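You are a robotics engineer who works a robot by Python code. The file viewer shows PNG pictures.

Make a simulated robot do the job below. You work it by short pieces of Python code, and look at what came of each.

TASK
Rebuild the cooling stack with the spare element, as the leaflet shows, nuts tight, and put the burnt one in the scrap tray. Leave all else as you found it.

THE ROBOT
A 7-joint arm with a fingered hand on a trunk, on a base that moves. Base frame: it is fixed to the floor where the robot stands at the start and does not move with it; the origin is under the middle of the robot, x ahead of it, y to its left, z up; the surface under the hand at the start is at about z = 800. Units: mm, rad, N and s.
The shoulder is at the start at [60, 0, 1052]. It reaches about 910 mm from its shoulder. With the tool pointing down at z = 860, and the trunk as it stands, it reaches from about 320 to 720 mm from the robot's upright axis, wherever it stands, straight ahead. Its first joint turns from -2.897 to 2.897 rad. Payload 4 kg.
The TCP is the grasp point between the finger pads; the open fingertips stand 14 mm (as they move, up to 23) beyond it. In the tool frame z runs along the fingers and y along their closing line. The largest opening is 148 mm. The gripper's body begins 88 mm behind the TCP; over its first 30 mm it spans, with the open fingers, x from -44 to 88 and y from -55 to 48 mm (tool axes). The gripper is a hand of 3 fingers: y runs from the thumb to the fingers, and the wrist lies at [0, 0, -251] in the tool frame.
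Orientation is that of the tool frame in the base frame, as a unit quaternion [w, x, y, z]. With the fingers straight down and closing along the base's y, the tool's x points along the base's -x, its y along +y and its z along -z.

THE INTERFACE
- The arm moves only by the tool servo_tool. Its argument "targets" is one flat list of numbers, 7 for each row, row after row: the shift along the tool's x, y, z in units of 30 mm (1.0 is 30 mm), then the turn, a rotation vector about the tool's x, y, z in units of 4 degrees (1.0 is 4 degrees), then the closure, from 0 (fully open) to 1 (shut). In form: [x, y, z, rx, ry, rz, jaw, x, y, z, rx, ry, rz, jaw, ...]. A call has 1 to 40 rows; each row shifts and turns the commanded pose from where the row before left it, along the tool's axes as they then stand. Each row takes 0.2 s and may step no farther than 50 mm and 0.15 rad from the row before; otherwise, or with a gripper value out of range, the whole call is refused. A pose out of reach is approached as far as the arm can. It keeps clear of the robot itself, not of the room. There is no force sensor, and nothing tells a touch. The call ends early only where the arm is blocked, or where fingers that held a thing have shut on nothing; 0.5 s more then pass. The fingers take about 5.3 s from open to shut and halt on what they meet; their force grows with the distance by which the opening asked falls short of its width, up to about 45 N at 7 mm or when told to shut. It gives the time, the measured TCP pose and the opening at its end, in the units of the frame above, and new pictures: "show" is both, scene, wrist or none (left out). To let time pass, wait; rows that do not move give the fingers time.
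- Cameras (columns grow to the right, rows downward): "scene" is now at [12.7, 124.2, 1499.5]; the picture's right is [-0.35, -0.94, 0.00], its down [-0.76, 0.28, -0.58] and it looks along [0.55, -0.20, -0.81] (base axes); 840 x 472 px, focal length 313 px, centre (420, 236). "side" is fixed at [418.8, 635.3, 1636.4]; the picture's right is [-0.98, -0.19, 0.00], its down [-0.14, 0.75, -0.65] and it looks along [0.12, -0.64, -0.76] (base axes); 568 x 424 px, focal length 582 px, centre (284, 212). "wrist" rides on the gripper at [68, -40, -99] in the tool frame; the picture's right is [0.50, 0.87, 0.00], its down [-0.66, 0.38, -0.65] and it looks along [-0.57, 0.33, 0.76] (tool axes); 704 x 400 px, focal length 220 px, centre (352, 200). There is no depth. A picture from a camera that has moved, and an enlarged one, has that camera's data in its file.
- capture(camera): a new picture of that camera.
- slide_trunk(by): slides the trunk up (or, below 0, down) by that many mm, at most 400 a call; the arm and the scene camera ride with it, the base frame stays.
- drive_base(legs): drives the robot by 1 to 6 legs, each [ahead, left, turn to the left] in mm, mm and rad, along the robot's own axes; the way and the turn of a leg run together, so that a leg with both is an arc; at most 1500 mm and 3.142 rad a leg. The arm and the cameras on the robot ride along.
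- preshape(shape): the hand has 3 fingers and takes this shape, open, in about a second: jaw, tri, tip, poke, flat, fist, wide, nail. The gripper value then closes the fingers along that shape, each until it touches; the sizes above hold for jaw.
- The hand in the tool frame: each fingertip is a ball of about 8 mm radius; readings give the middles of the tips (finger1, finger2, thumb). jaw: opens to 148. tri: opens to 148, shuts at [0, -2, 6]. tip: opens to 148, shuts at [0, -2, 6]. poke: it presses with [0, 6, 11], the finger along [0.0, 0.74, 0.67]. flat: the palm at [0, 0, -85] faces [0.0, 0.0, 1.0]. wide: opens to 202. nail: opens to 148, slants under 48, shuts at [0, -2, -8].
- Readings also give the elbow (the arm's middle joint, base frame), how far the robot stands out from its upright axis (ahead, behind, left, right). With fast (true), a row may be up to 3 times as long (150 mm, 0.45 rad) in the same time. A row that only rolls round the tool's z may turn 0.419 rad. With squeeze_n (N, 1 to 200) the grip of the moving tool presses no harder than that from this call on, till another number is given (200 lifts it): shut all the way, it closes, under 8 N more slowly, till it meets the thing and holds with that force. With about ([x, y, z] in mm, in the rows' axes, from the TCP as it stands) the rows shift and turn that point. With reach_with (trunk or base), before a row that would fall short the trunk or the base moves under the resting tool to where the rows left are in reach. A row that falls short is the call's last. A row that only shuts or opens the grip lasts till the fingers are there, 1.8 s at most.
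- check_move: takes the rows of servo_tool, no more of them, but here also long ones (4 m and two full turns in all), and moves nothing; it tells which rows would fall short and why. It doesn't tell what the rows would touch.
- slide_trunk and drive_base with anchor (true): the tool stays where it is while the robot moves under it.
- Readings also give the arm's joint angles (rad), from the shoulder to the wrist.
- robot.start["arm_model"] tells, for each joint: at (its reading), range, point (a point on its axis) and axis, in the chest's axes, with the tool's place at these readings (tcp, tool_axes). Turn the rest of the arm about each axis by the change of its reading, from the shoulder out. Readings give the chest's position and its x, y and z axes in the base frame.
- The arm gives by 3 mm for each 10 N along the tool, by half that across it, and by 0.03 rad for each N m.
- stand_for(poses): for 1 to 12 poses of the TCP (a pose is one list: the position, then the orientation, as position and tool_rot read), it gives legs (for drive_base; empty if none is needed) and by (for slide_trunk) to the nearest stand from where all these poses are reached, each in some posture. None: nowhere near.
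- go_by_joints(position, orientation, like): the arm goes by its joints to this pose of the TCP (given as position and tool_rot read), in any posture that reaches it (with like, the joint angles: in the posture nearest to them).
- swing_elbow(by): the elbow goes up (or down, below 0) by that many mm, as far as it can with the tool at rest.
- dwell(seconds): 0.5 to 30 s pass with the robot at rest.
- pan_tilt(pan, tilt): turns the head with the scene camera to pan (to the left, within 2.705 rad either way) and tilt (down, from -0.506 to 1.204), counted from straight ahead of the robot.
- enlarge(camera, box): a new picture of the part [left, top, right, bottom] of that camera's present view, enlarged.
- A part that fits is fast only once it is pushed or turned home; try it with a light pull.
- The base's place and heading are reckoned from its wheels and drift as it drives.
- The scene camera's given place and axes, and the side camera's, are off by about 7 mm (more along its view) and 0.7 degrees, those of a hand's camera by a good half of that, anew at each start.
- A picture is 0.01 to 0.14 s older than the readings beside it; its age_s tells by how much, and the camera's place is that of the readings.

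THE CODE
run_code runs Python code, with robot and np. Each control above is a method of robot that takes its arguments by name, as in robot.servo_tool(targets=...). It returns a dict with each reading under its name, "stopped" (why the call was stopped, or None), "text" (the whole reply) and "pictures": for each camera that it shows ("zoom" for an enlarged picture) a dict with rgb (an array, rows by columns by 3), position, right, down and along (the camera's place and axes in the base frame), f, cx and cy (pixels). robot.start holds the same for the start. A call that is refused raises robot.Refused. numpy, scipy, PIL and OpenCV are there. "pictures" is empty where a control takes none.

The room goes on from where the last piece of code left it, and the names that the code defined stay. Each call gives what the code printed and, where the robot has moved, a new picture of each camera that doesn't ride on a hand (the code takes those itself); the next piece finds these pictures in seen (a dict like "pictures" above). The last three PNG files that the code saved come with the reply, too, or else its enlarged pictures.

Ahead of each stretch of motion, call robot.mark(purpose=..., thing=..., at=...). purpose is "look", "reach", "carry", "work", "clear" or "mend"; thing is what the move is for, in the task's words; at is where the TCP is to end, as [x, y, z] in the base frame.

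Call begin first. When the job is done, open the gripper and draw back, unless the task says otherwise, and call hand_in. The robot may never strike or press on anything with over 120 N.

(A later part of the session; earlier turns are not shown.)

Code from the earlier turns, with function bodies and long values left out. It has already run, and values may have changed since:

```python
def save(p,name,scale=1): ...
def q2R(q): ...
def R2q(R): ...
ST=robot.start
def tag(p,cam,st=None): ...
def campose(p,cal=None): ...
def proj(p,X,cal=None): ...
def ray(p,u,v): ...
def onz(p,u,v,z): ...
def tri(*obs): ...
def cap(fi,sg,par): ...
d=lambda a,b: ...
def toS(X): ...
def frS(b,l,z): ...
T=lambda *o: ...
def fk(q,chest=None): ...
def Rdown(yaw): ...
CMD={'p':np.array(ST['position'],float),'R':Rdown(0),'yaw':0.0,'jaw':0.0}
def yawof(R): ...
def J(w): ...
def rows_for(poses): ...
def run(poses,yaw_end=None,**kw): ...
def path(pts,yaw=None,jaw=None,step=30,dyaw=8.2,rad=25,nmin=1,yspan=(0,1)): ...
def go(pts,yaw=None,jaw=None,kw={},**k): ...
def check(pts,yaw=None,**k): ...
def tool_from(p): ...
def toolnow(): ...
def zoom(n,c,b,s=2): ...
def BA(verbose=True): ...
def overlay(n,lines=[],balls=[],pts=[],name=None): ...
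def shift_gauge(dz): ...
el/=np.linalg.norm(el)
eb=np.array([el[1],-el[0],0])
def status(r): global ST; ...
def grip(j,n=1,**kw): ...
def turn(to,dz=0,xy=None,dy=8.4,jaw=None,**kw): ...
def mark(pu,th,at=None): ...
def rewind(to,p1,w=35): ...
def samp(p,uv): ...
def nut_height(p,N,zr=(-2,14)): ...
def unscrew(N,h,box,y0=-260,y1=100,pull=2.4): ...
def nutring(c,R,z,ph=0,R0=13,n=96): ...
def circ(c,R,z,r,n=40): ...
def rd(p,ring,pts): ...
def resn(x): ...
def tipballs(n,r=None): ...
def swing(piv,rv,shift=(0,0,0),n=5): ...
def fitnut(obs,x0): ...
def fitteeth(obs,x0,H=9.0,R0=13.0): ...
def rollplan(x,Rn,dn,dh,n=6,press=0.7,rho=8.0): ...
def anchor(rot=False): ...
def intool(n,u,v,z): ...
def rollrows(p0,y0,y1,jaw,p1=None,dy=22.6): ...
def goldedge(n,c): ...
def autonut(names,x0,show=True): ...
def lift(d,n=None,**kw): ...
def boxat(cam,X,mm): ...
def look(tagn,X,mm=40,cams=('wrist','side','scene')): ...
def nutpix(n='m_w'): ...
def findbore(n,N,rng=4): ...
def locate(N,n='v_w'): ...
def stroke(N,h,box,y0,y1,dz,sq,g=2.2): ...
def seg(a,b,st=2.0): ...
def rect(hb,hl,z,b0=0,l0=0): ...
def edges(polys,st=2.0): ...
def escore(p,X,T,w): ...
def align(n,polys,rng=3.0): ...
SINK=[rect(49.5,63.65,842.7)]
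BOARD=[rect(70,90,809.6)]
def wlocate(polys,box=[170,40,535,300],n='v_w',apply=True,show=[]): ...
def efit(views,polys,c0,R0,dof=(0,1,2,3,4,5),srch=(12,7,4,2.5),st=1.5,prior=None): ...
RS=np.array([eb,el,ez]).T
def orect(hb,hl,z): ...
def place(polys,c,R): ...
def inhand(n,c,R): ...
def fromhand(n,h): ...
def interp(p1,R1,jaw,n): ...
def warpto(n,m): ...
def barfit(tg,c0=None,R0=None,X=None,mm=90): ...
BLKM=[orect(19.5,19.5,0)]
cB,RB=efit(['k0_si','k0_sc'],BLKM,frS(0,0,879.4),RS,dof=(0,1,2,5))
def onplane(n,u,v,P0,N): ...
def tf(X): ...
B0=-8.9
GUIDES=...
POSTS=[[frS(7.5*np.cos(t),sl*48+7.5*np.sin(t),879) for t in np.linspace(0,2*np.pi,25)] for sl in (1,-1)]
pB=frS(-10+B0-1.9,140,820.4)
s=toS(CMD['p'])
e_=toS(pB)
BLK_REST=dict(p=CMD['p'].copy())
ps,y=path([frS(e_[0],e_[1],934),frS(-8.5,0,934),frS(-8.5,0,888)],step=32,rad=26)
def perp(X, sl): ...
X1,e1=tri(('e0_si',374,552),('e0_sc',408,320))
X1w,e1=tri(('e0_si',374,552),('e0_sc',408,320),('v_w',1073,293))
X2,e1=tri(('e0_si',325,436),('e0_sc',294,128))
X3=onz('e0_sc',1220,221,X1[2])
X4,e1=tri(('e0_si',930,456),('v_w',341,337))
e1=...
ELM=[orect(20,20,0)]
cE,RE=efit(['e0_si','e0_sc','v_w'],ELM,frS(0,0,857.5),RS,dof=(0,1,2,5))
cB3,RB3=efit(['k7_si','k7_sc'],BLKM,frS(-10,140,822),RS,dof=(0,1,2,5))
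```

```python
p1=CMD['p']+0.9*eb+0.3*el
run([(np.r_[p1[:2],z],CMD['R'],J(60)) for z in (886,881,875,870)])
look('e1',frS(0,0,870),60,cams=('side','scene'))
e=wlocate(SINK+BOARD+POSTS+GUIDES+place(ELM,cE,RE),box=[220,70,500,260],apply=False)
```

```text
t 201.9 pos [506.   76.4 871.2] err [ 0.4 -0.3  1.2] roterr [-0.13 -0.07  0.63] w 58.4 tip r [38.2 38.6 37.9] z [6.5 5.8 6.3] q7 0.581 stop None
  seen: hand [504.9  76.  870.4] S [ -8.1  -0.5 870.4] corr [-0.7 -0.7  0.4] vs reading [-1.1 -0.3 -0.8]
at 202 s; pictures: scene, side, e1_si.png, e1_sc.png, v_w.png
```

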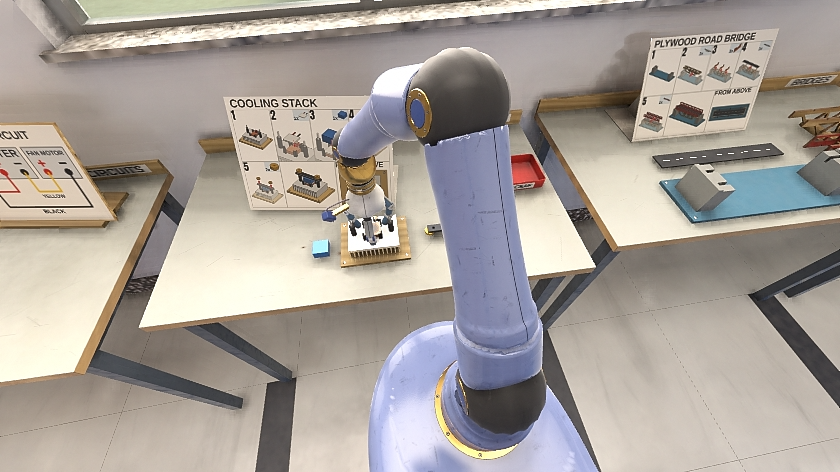

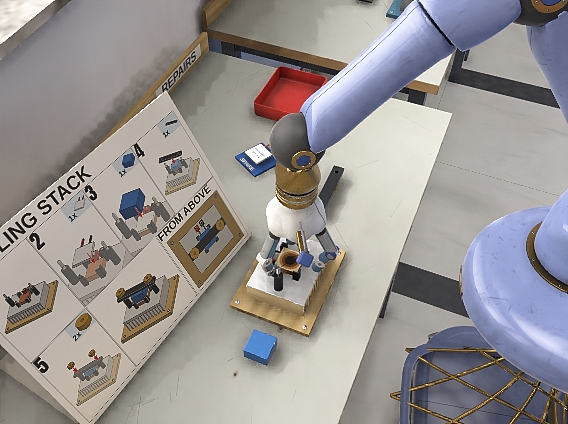

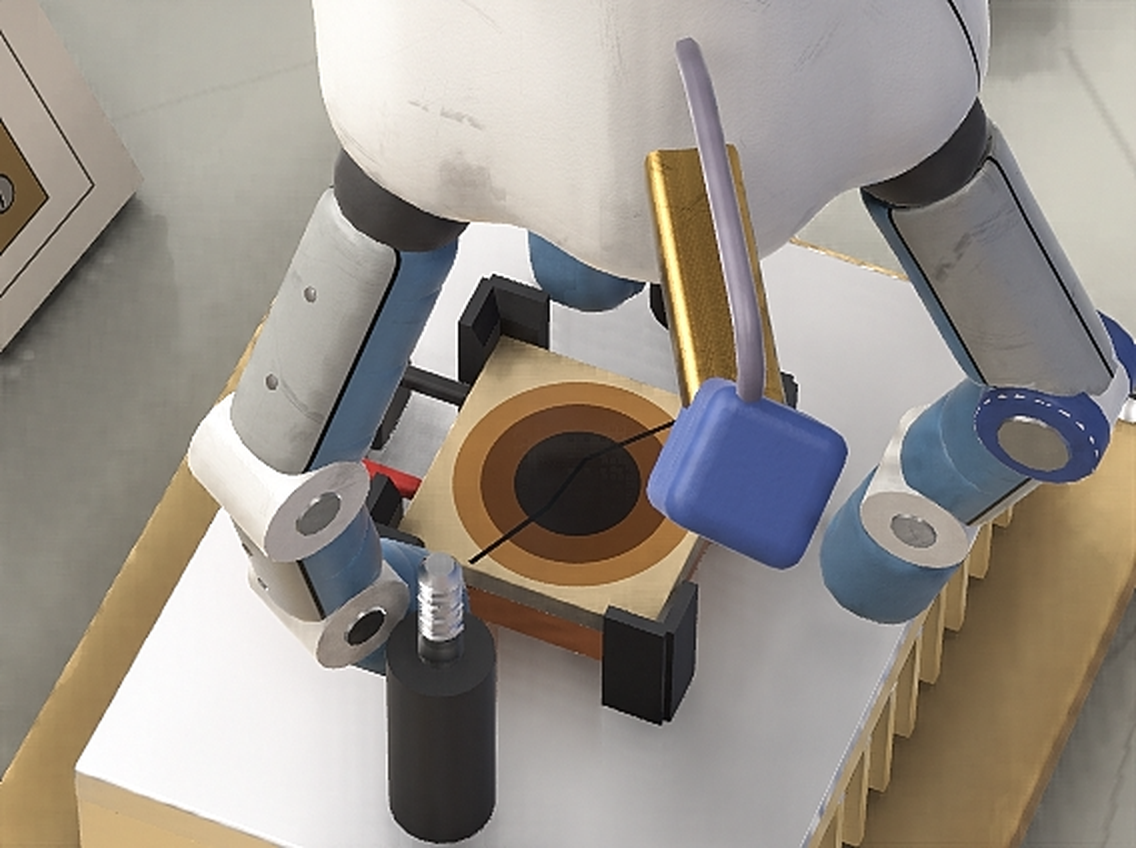

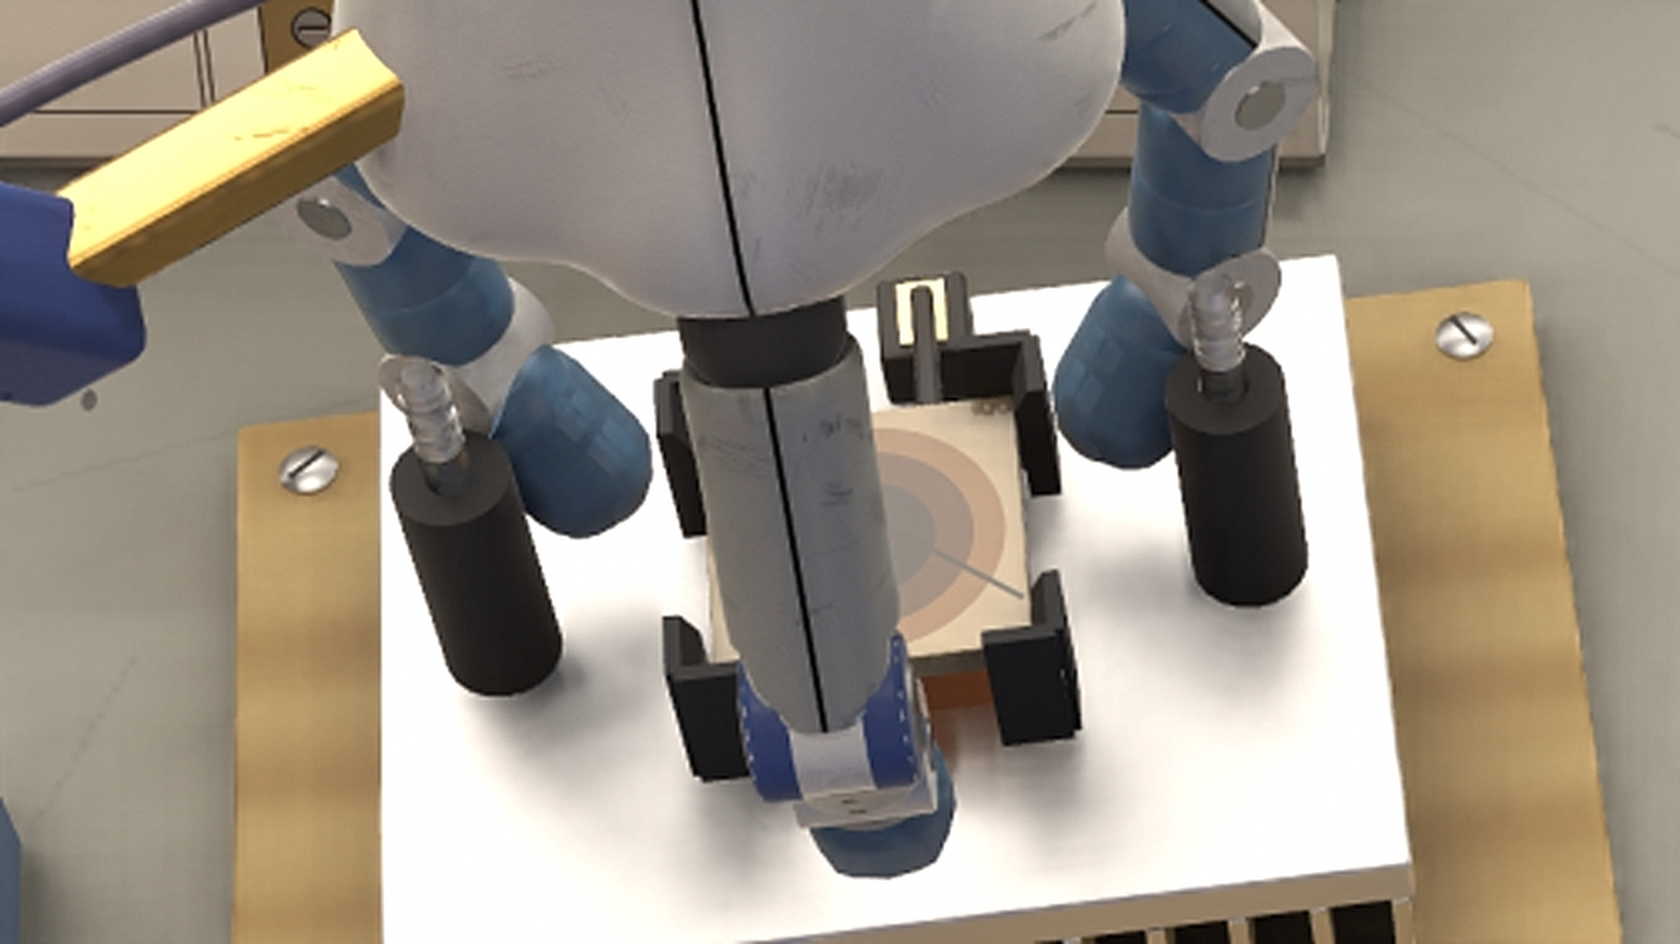

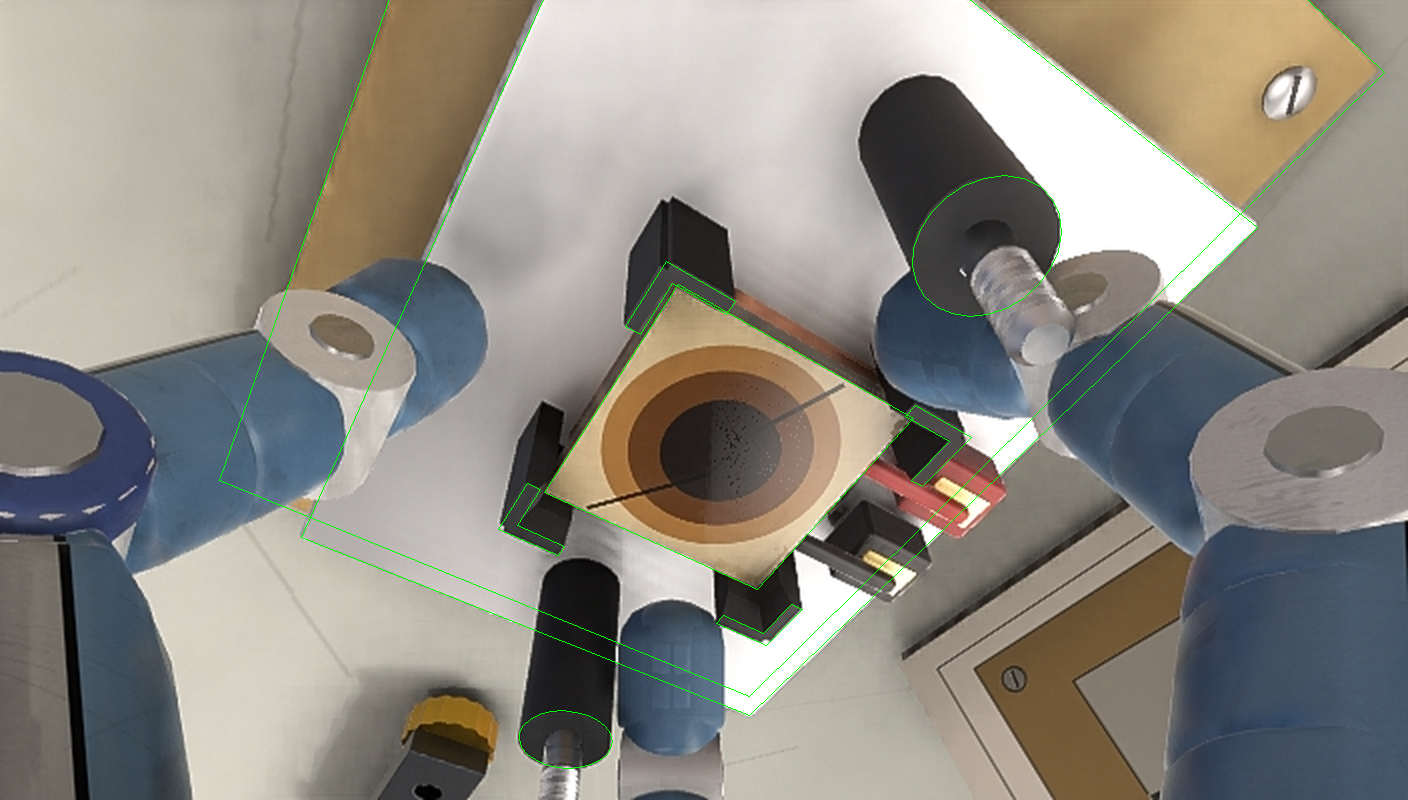

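```python
p0=CMD['p'].copy(); p1=p0-0.9*eb+0.2*el; p1[2]=860.3
run([(p0+(p1-p0)*t,CMD['R'],J(60)) for t in (0.35,0.75,1)])
look('e2',frS(0,0,865),60,cams=('side','scene'))
e=wlocate(SINK+BOARD+POSTS+GUIDES+place(ELM,cE,RE),box=[220,70,500,260],apply=False)
```

```text
t 202.7 pos [504.6  76.9 860.8] err [-0.1 -0.2  0.5] roterr [-0.12 -0.08  0.46] w 58.4 tip r [38.2 38.6 37.9] z [6.5 5.8 6.3] q7 0.588 stop None
  seen: hand [504.6  76.5 860.8] S [ -8.5  -0.1 860.8] corr [-0.1 -0.6  0.5] vs reading [ 0.  -0.4  0. ]
at 203 s; pictures: scene, side, e2_si.png, e2_sc.png, v_w.png
```

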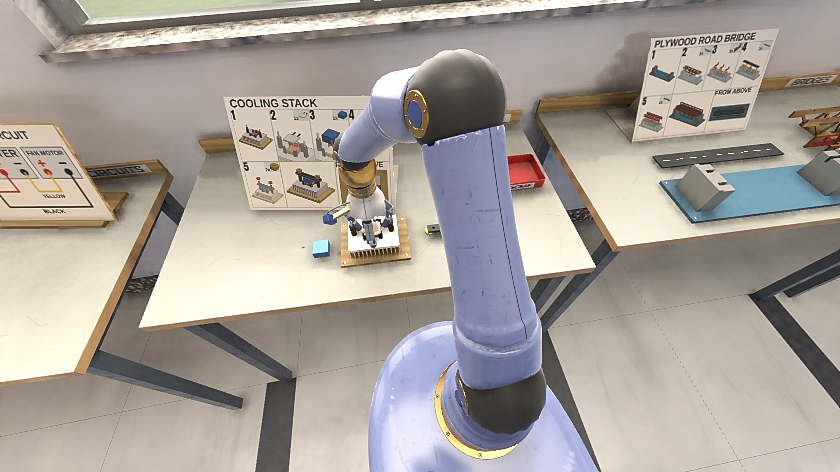

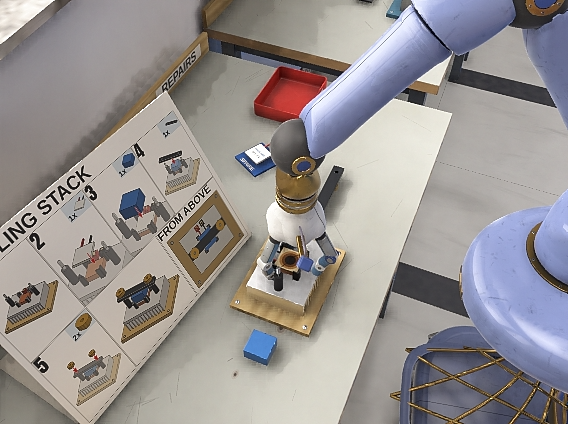

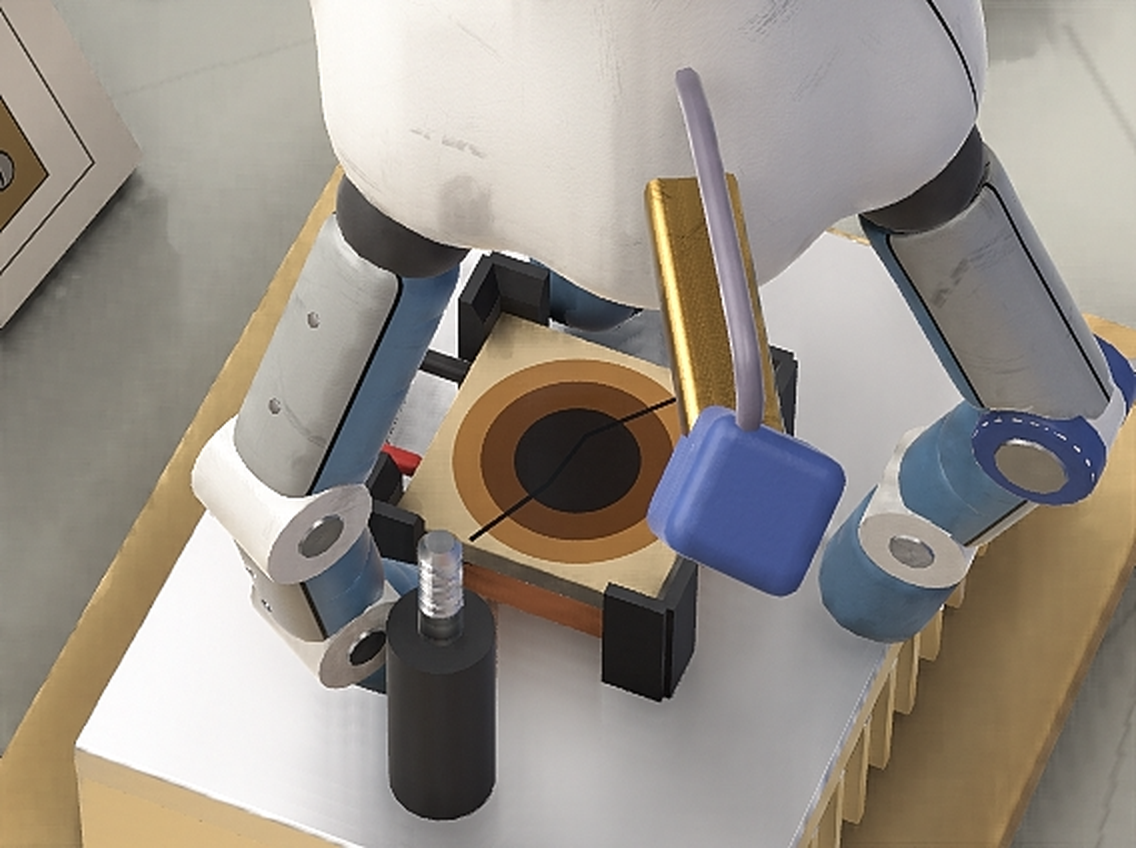

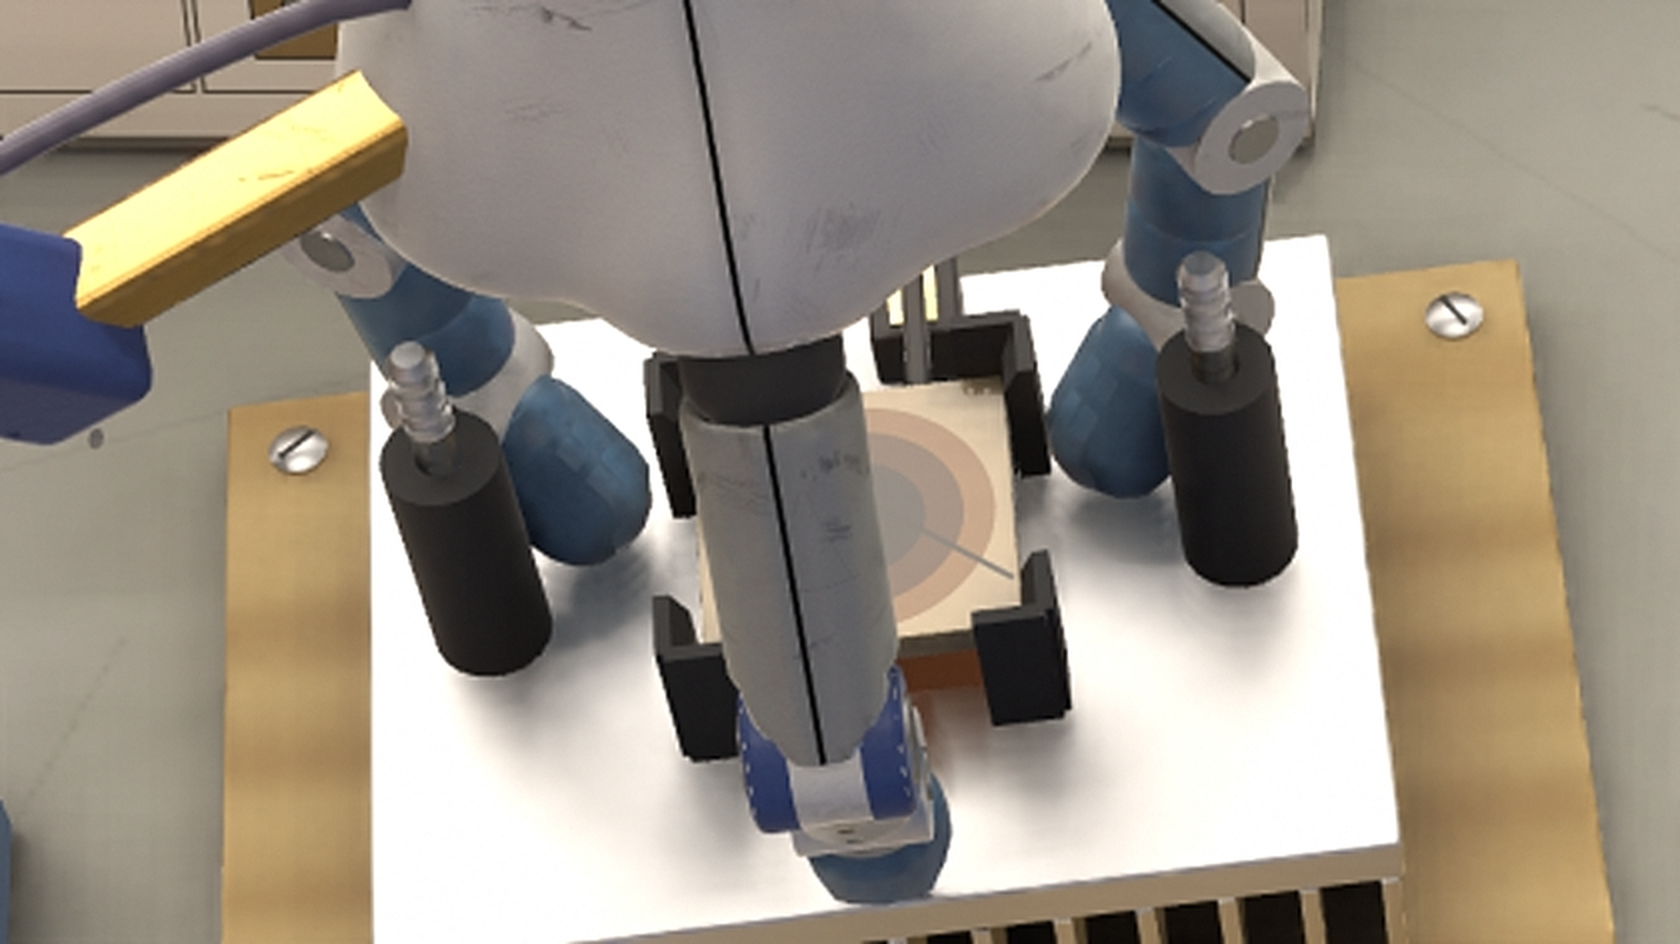

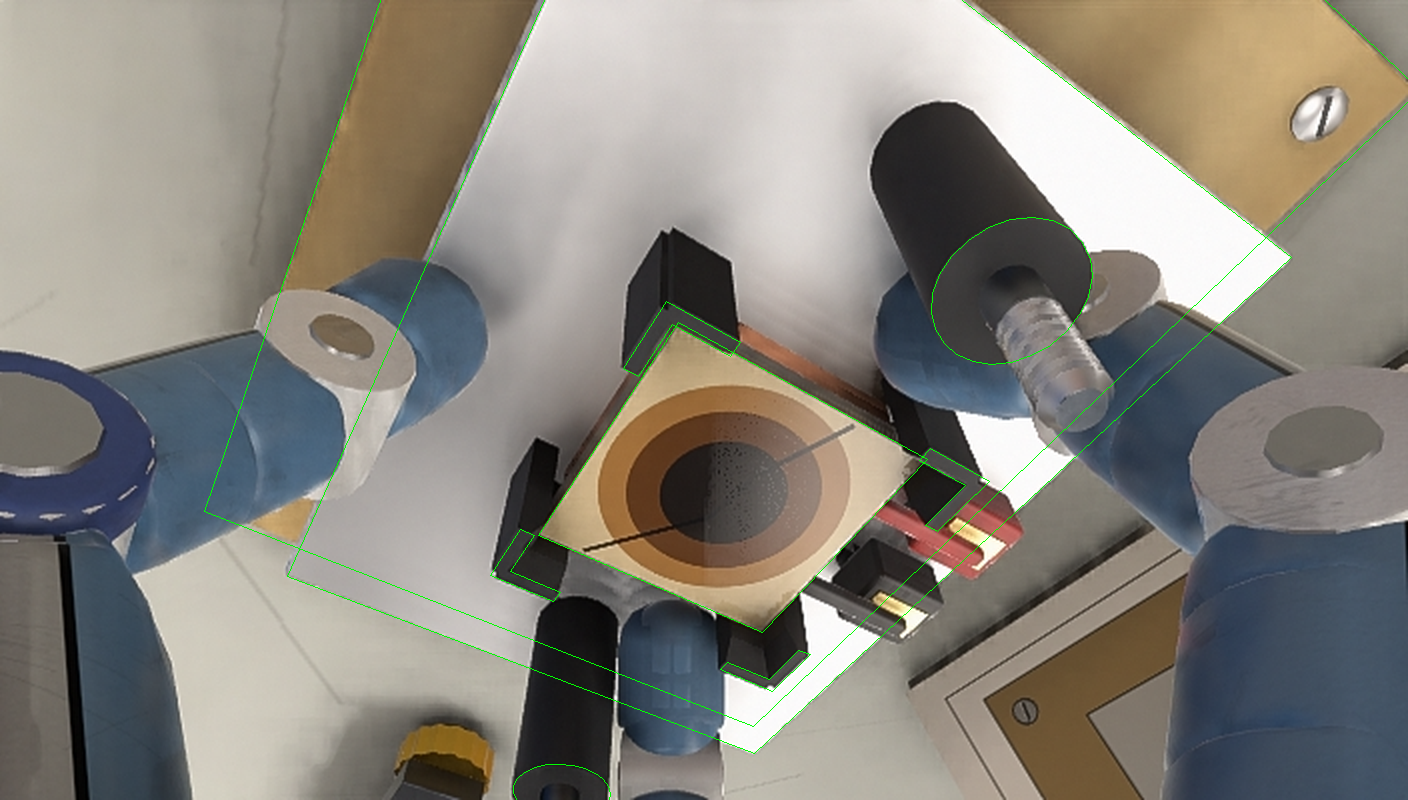

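```python
p1=CMD['p']-1.1*eb
run([(p1,CMD['R'],J(58)),(p1,CMD['R'],1)],squeeze_n=8); print(ST['fingertips'])
look('e3',frS(0,0,865),60,cams=('side','scene'))
e=wlocate(SINK+BOARD+POSTS+GUIDES,box=[240,120,490,280],apply=False,show=place(ELM,cE,RE))
```

```text
t 204.8 pos [503.5  77.4 860.6] err [-0.2  0.   0.3] roterr [-0.11 -0.06  0.54] w 31.9 tip r [30.1 28.3 15. ] z [6.1 6.1 4.7] q7 0.59 stop None
[[26.2, 14.8, 6.1], [-24.7, 13.9, 6.1], [0.2, -15.0, 4.7]]
  seen: hand [504.1  76.5 859.8] S [ -9.1  -0.2 859.8] corr [ 0.4 -0.8 -0.5] vs reading [ 0.6 -0.8 -0.7]
at 205 s; pictures: scene, side, e3_si.png, e3_sc.png, v_w.png
```

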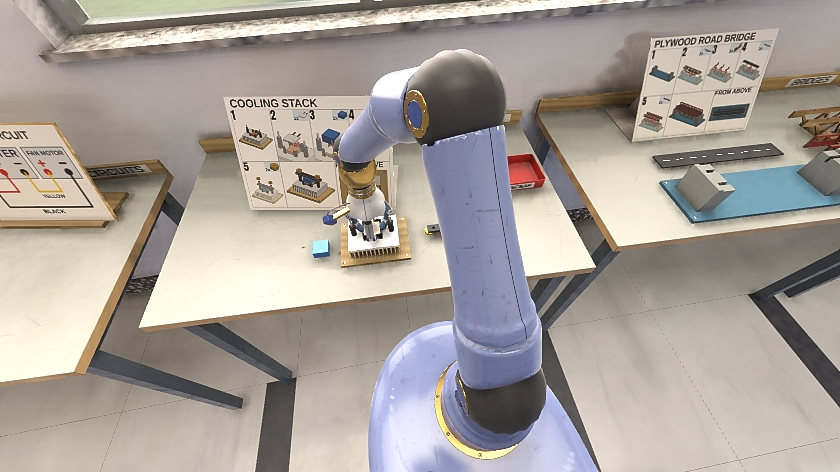

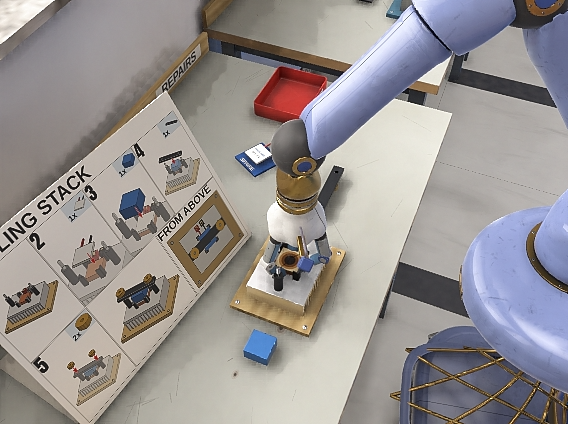

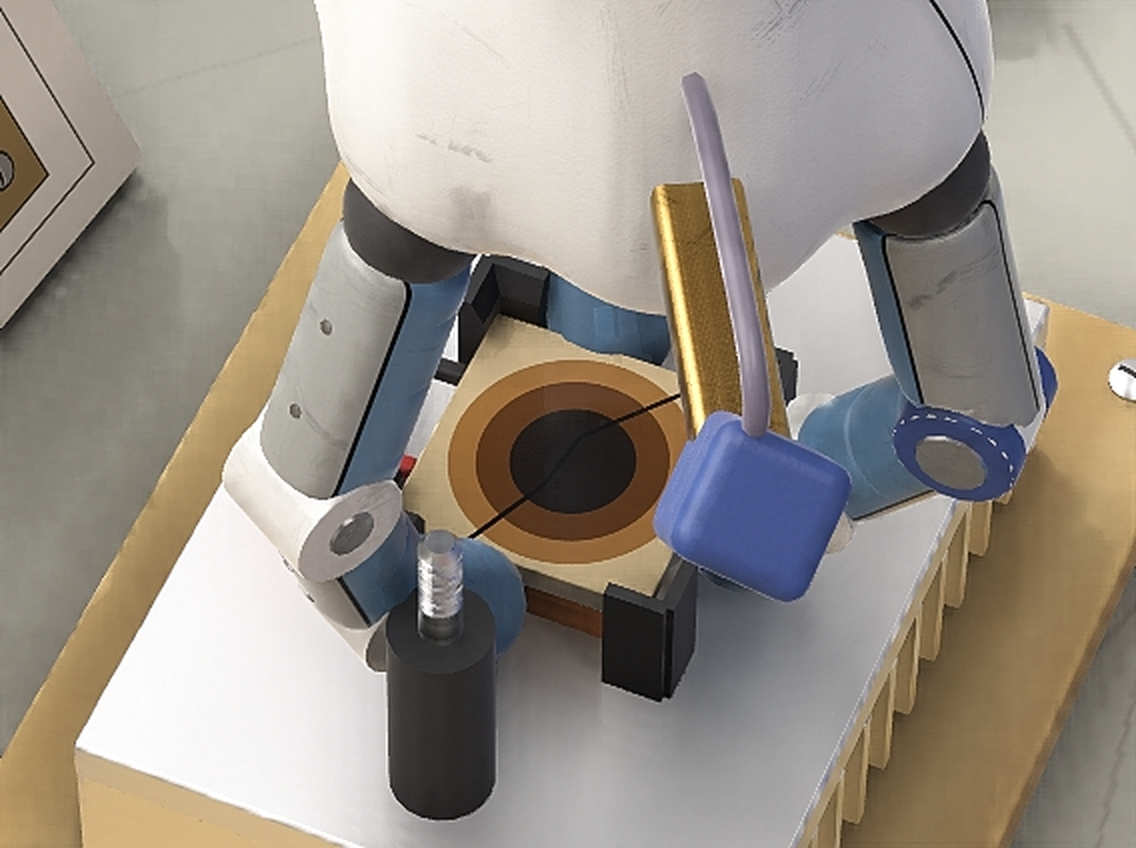

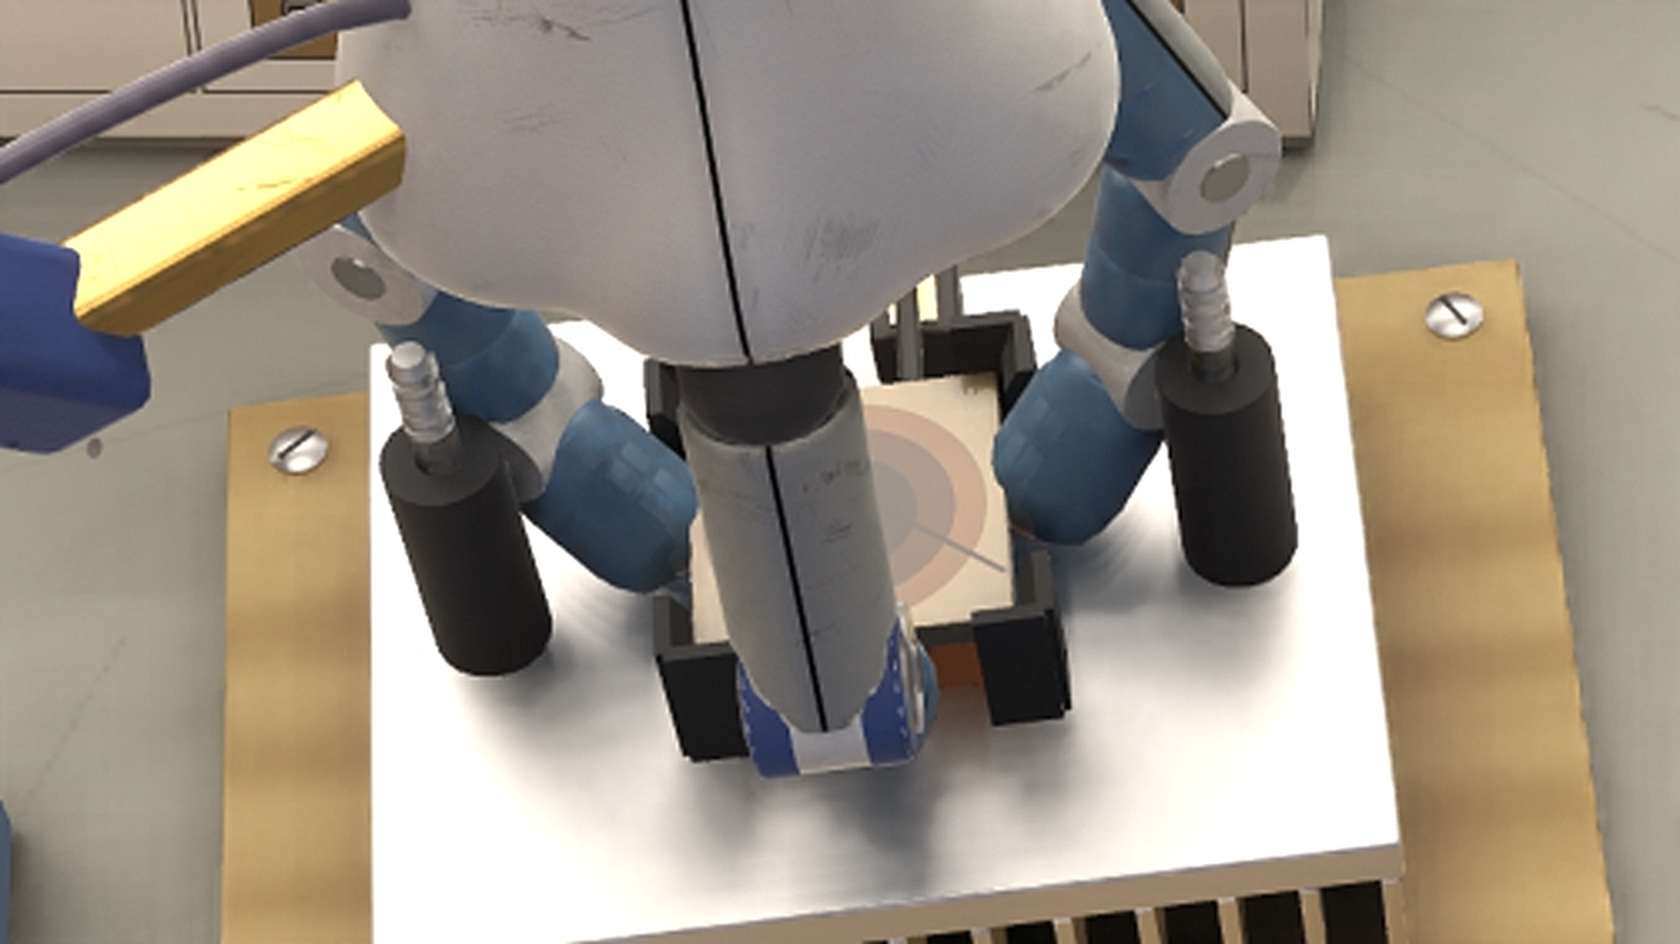

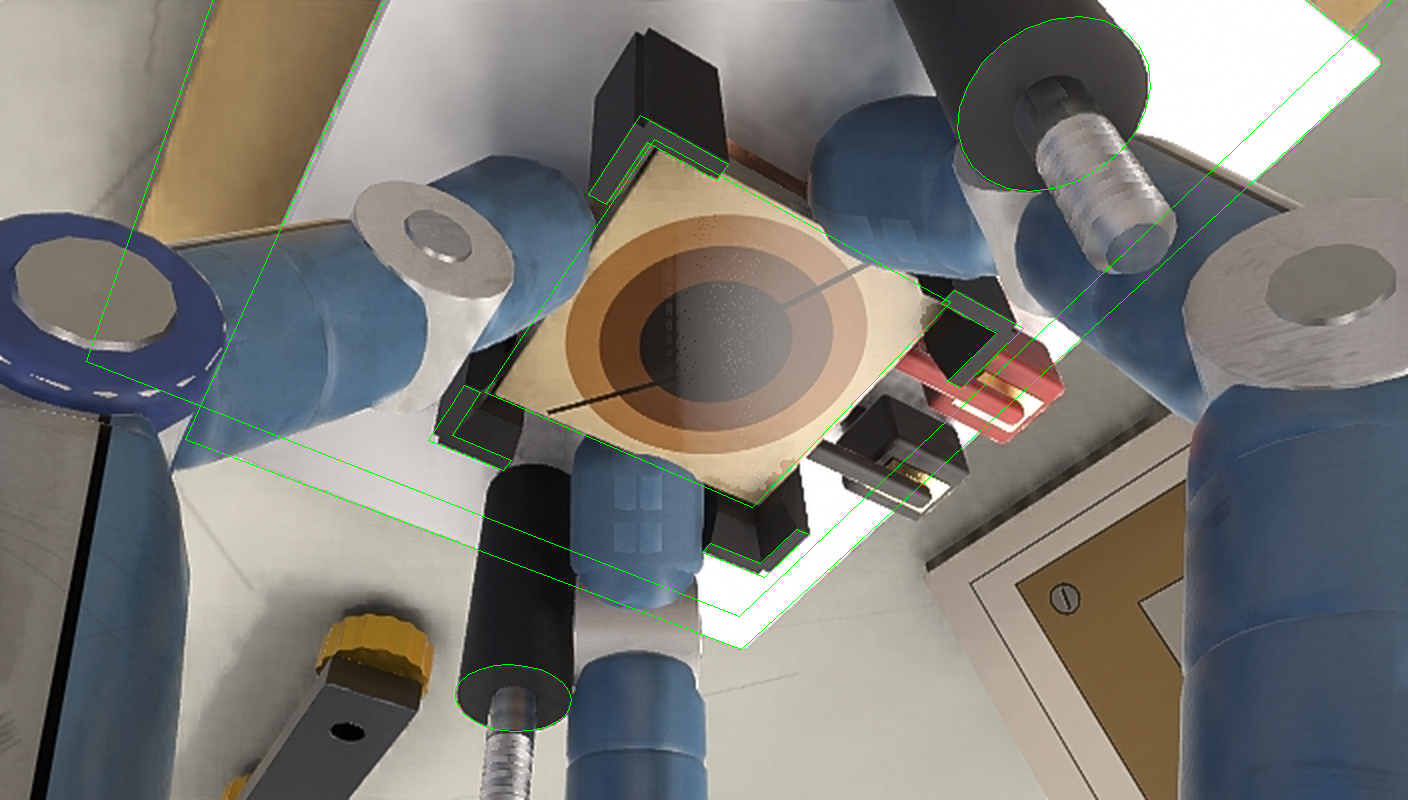

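```python
cE1,RE1=efit(['e3_si','e3_sc','v_w'],ELM,cE,RE)
mark('carry','burnt element',[590,-395,822])
p1=CMD['p']-0.6*eb-0.4*el
run([(p1+[0,0,z],CMD['R'],1) for z in (0.7,2,3.5,5.5,8,11,14)])
look('e4',frS(0,0,870),60,cams=('side','scene'))
e=wlocate(SINK+BOARD+POSTS,box=[240,120,490,280],apply=False)
cE2,RE2=efit(['e4_si','e4_sc','v_w'],ELM,cE+[0,0,14],RE)
```

```text
fit S [  0.6   0.7 858.4] base [513.7  75.3 858.4] rot(b,l,z) [0.2 1.4 0.1] inl 195 / 226
t 206.6 pos [502.8  78.1 874.7] err [-0.2  1.1  0.4] roterr [-0.08 -0.11  0.56] w 30.0 tip r [30.1 28.3 15. ] z [6.1 6.1 5.2] q7 0.579 stop None
  seen: hand [502.1  77.3 874.6] S [-11.2   0.1 874.6] corr [-1.   0.2  0.3] vs reading [-0.7 -0.8 -0.1]
  fit S [ -0.2   0.4 872. ] base [512.8  75.2 872. ] rot(b,l,z) [ 0.2  1.  -0.2] inl 185 / 241
at 207 s; pictures: scene, side, e4_si.png, e4_sc.png, v_w.png
```

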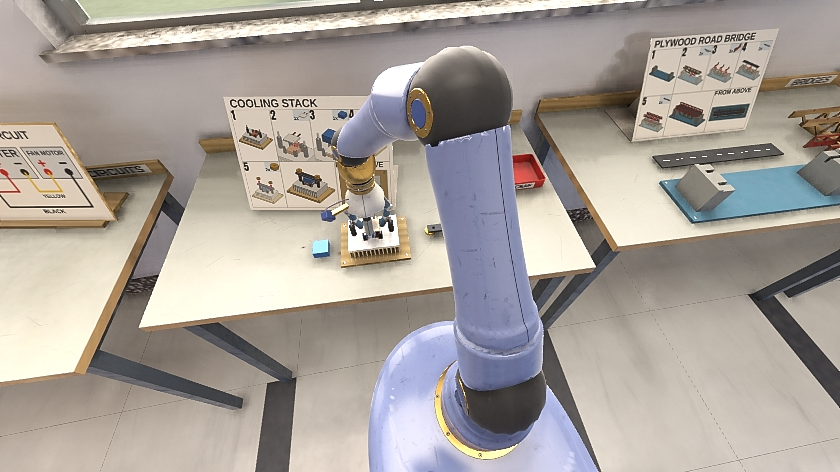

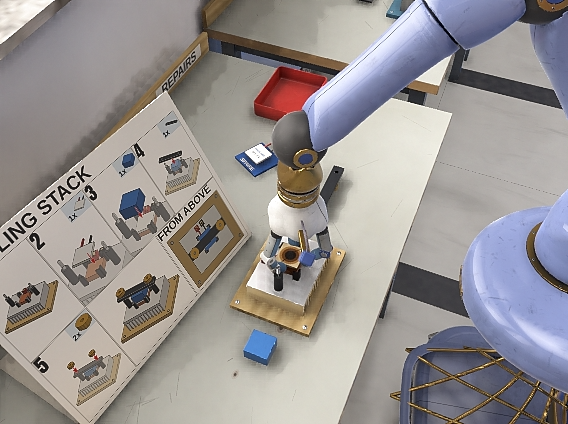

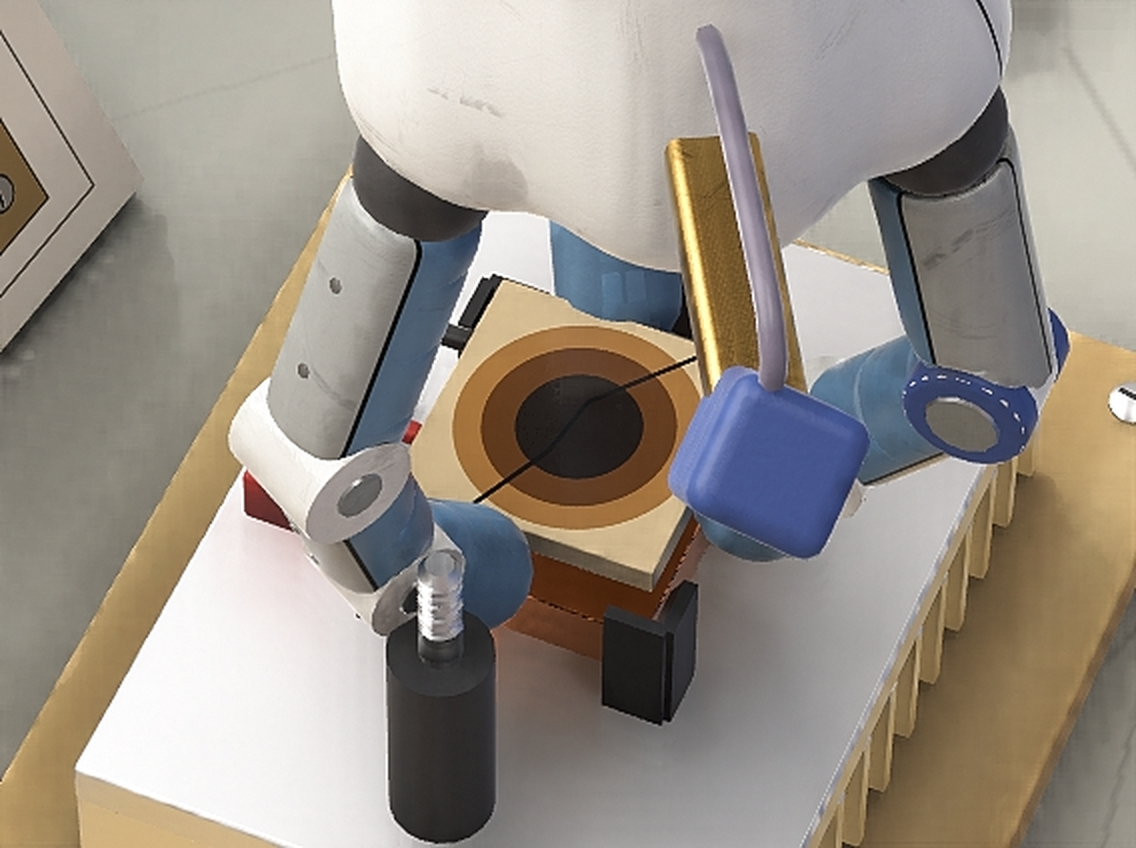

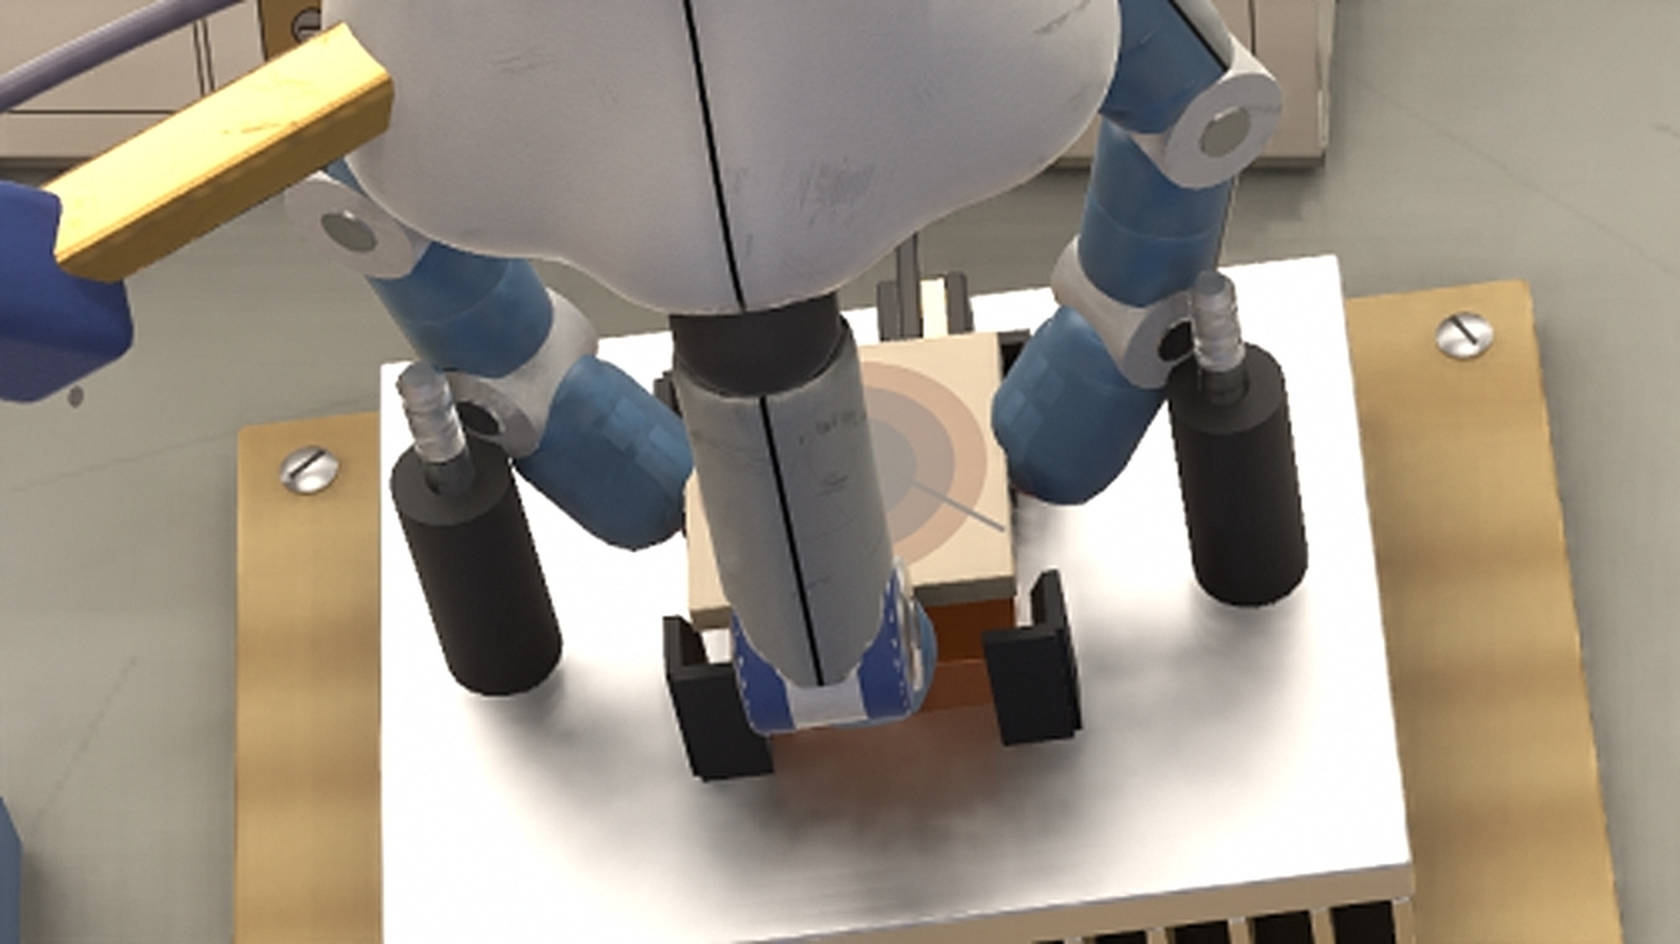

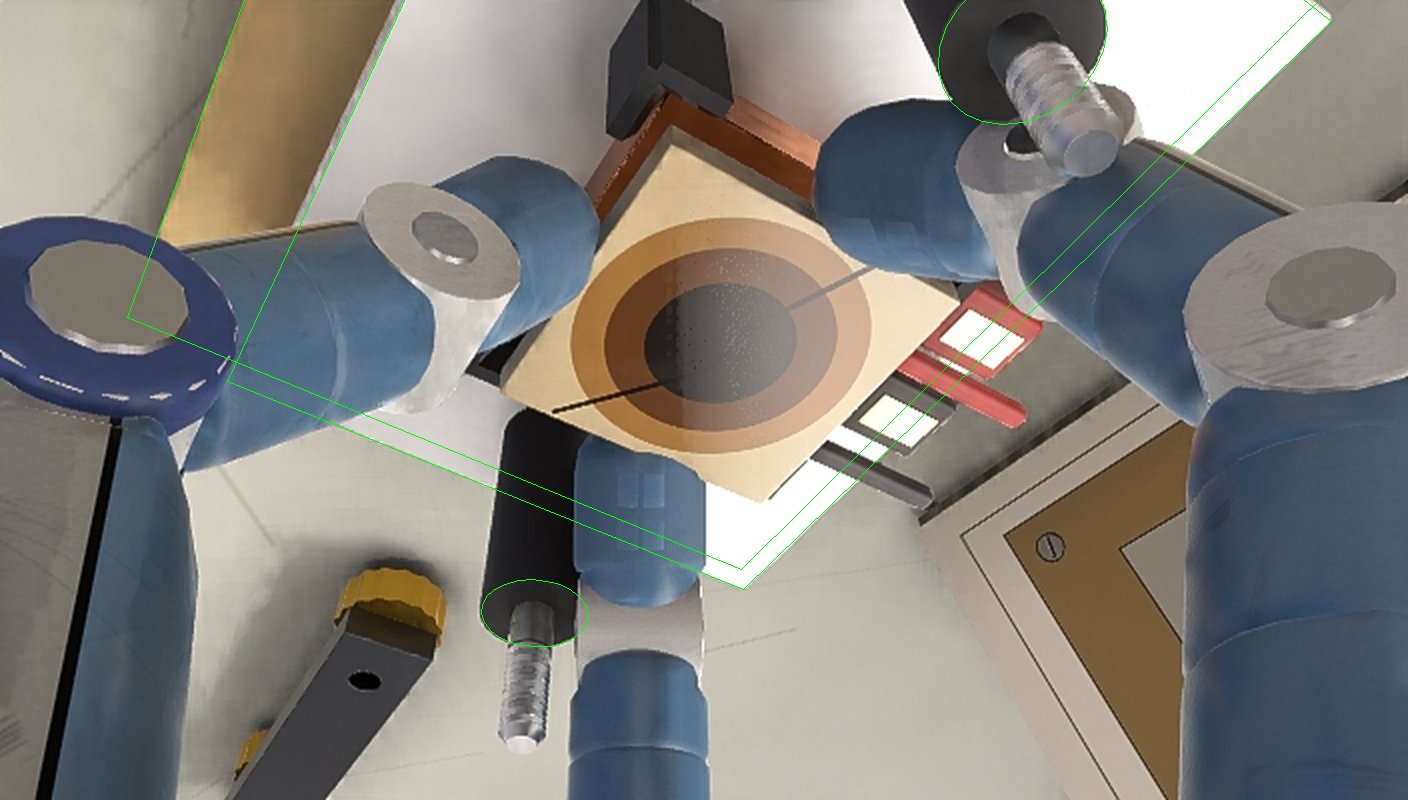

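```python
TC=np.array([596.,-405,0]); ts=np.array([np.cos(np.radians(-11.5)),np.sin(np.radians(-11.5)),0]); tl=np.array([-ts[1],ts[0],0])
pT=TC-12*ts+10*tl+[0,0,819]; print(pT)
s=toS(CMD['p'])
pts=[frS(s[0]+1,s[1],938),np.r_[pT[:2],925],np.r_[pT[:2],856]]
check(pts+[pT],-160)
mark('carry','burnt element',pT)
ps,y=path(pts,-160,step=34,rad=32,yspan=(0.22,0.9))
run(ps,y)
look('t0',np.r_[TC[:2],815],95,cams=('side','scene'))
zoom('t0_w','wrist',[150,40,550,300])
```

```text
[ 586.235 -392.808  819.   ]
28 every row is in reach
fingertips at the last pose, as now bent (base frame): [[618.0, -398.0, 815.0], [570.0, -414.0, 815.0], [583.0, -379.0, 816.0]]
t 211.7 pos [ 220.7 -919.5  952.1] err [-365.5 -526.7   96.1] roterr [-0.02 -0.42  0.42] w 30.2 tip r [30.1 28.6 15. ] z [6.1 5.8 5.2] q7 0.581 stop None
at 212 s; pictures: scene, side, t0_si.png, t0_sc.png, t0_w.png
```

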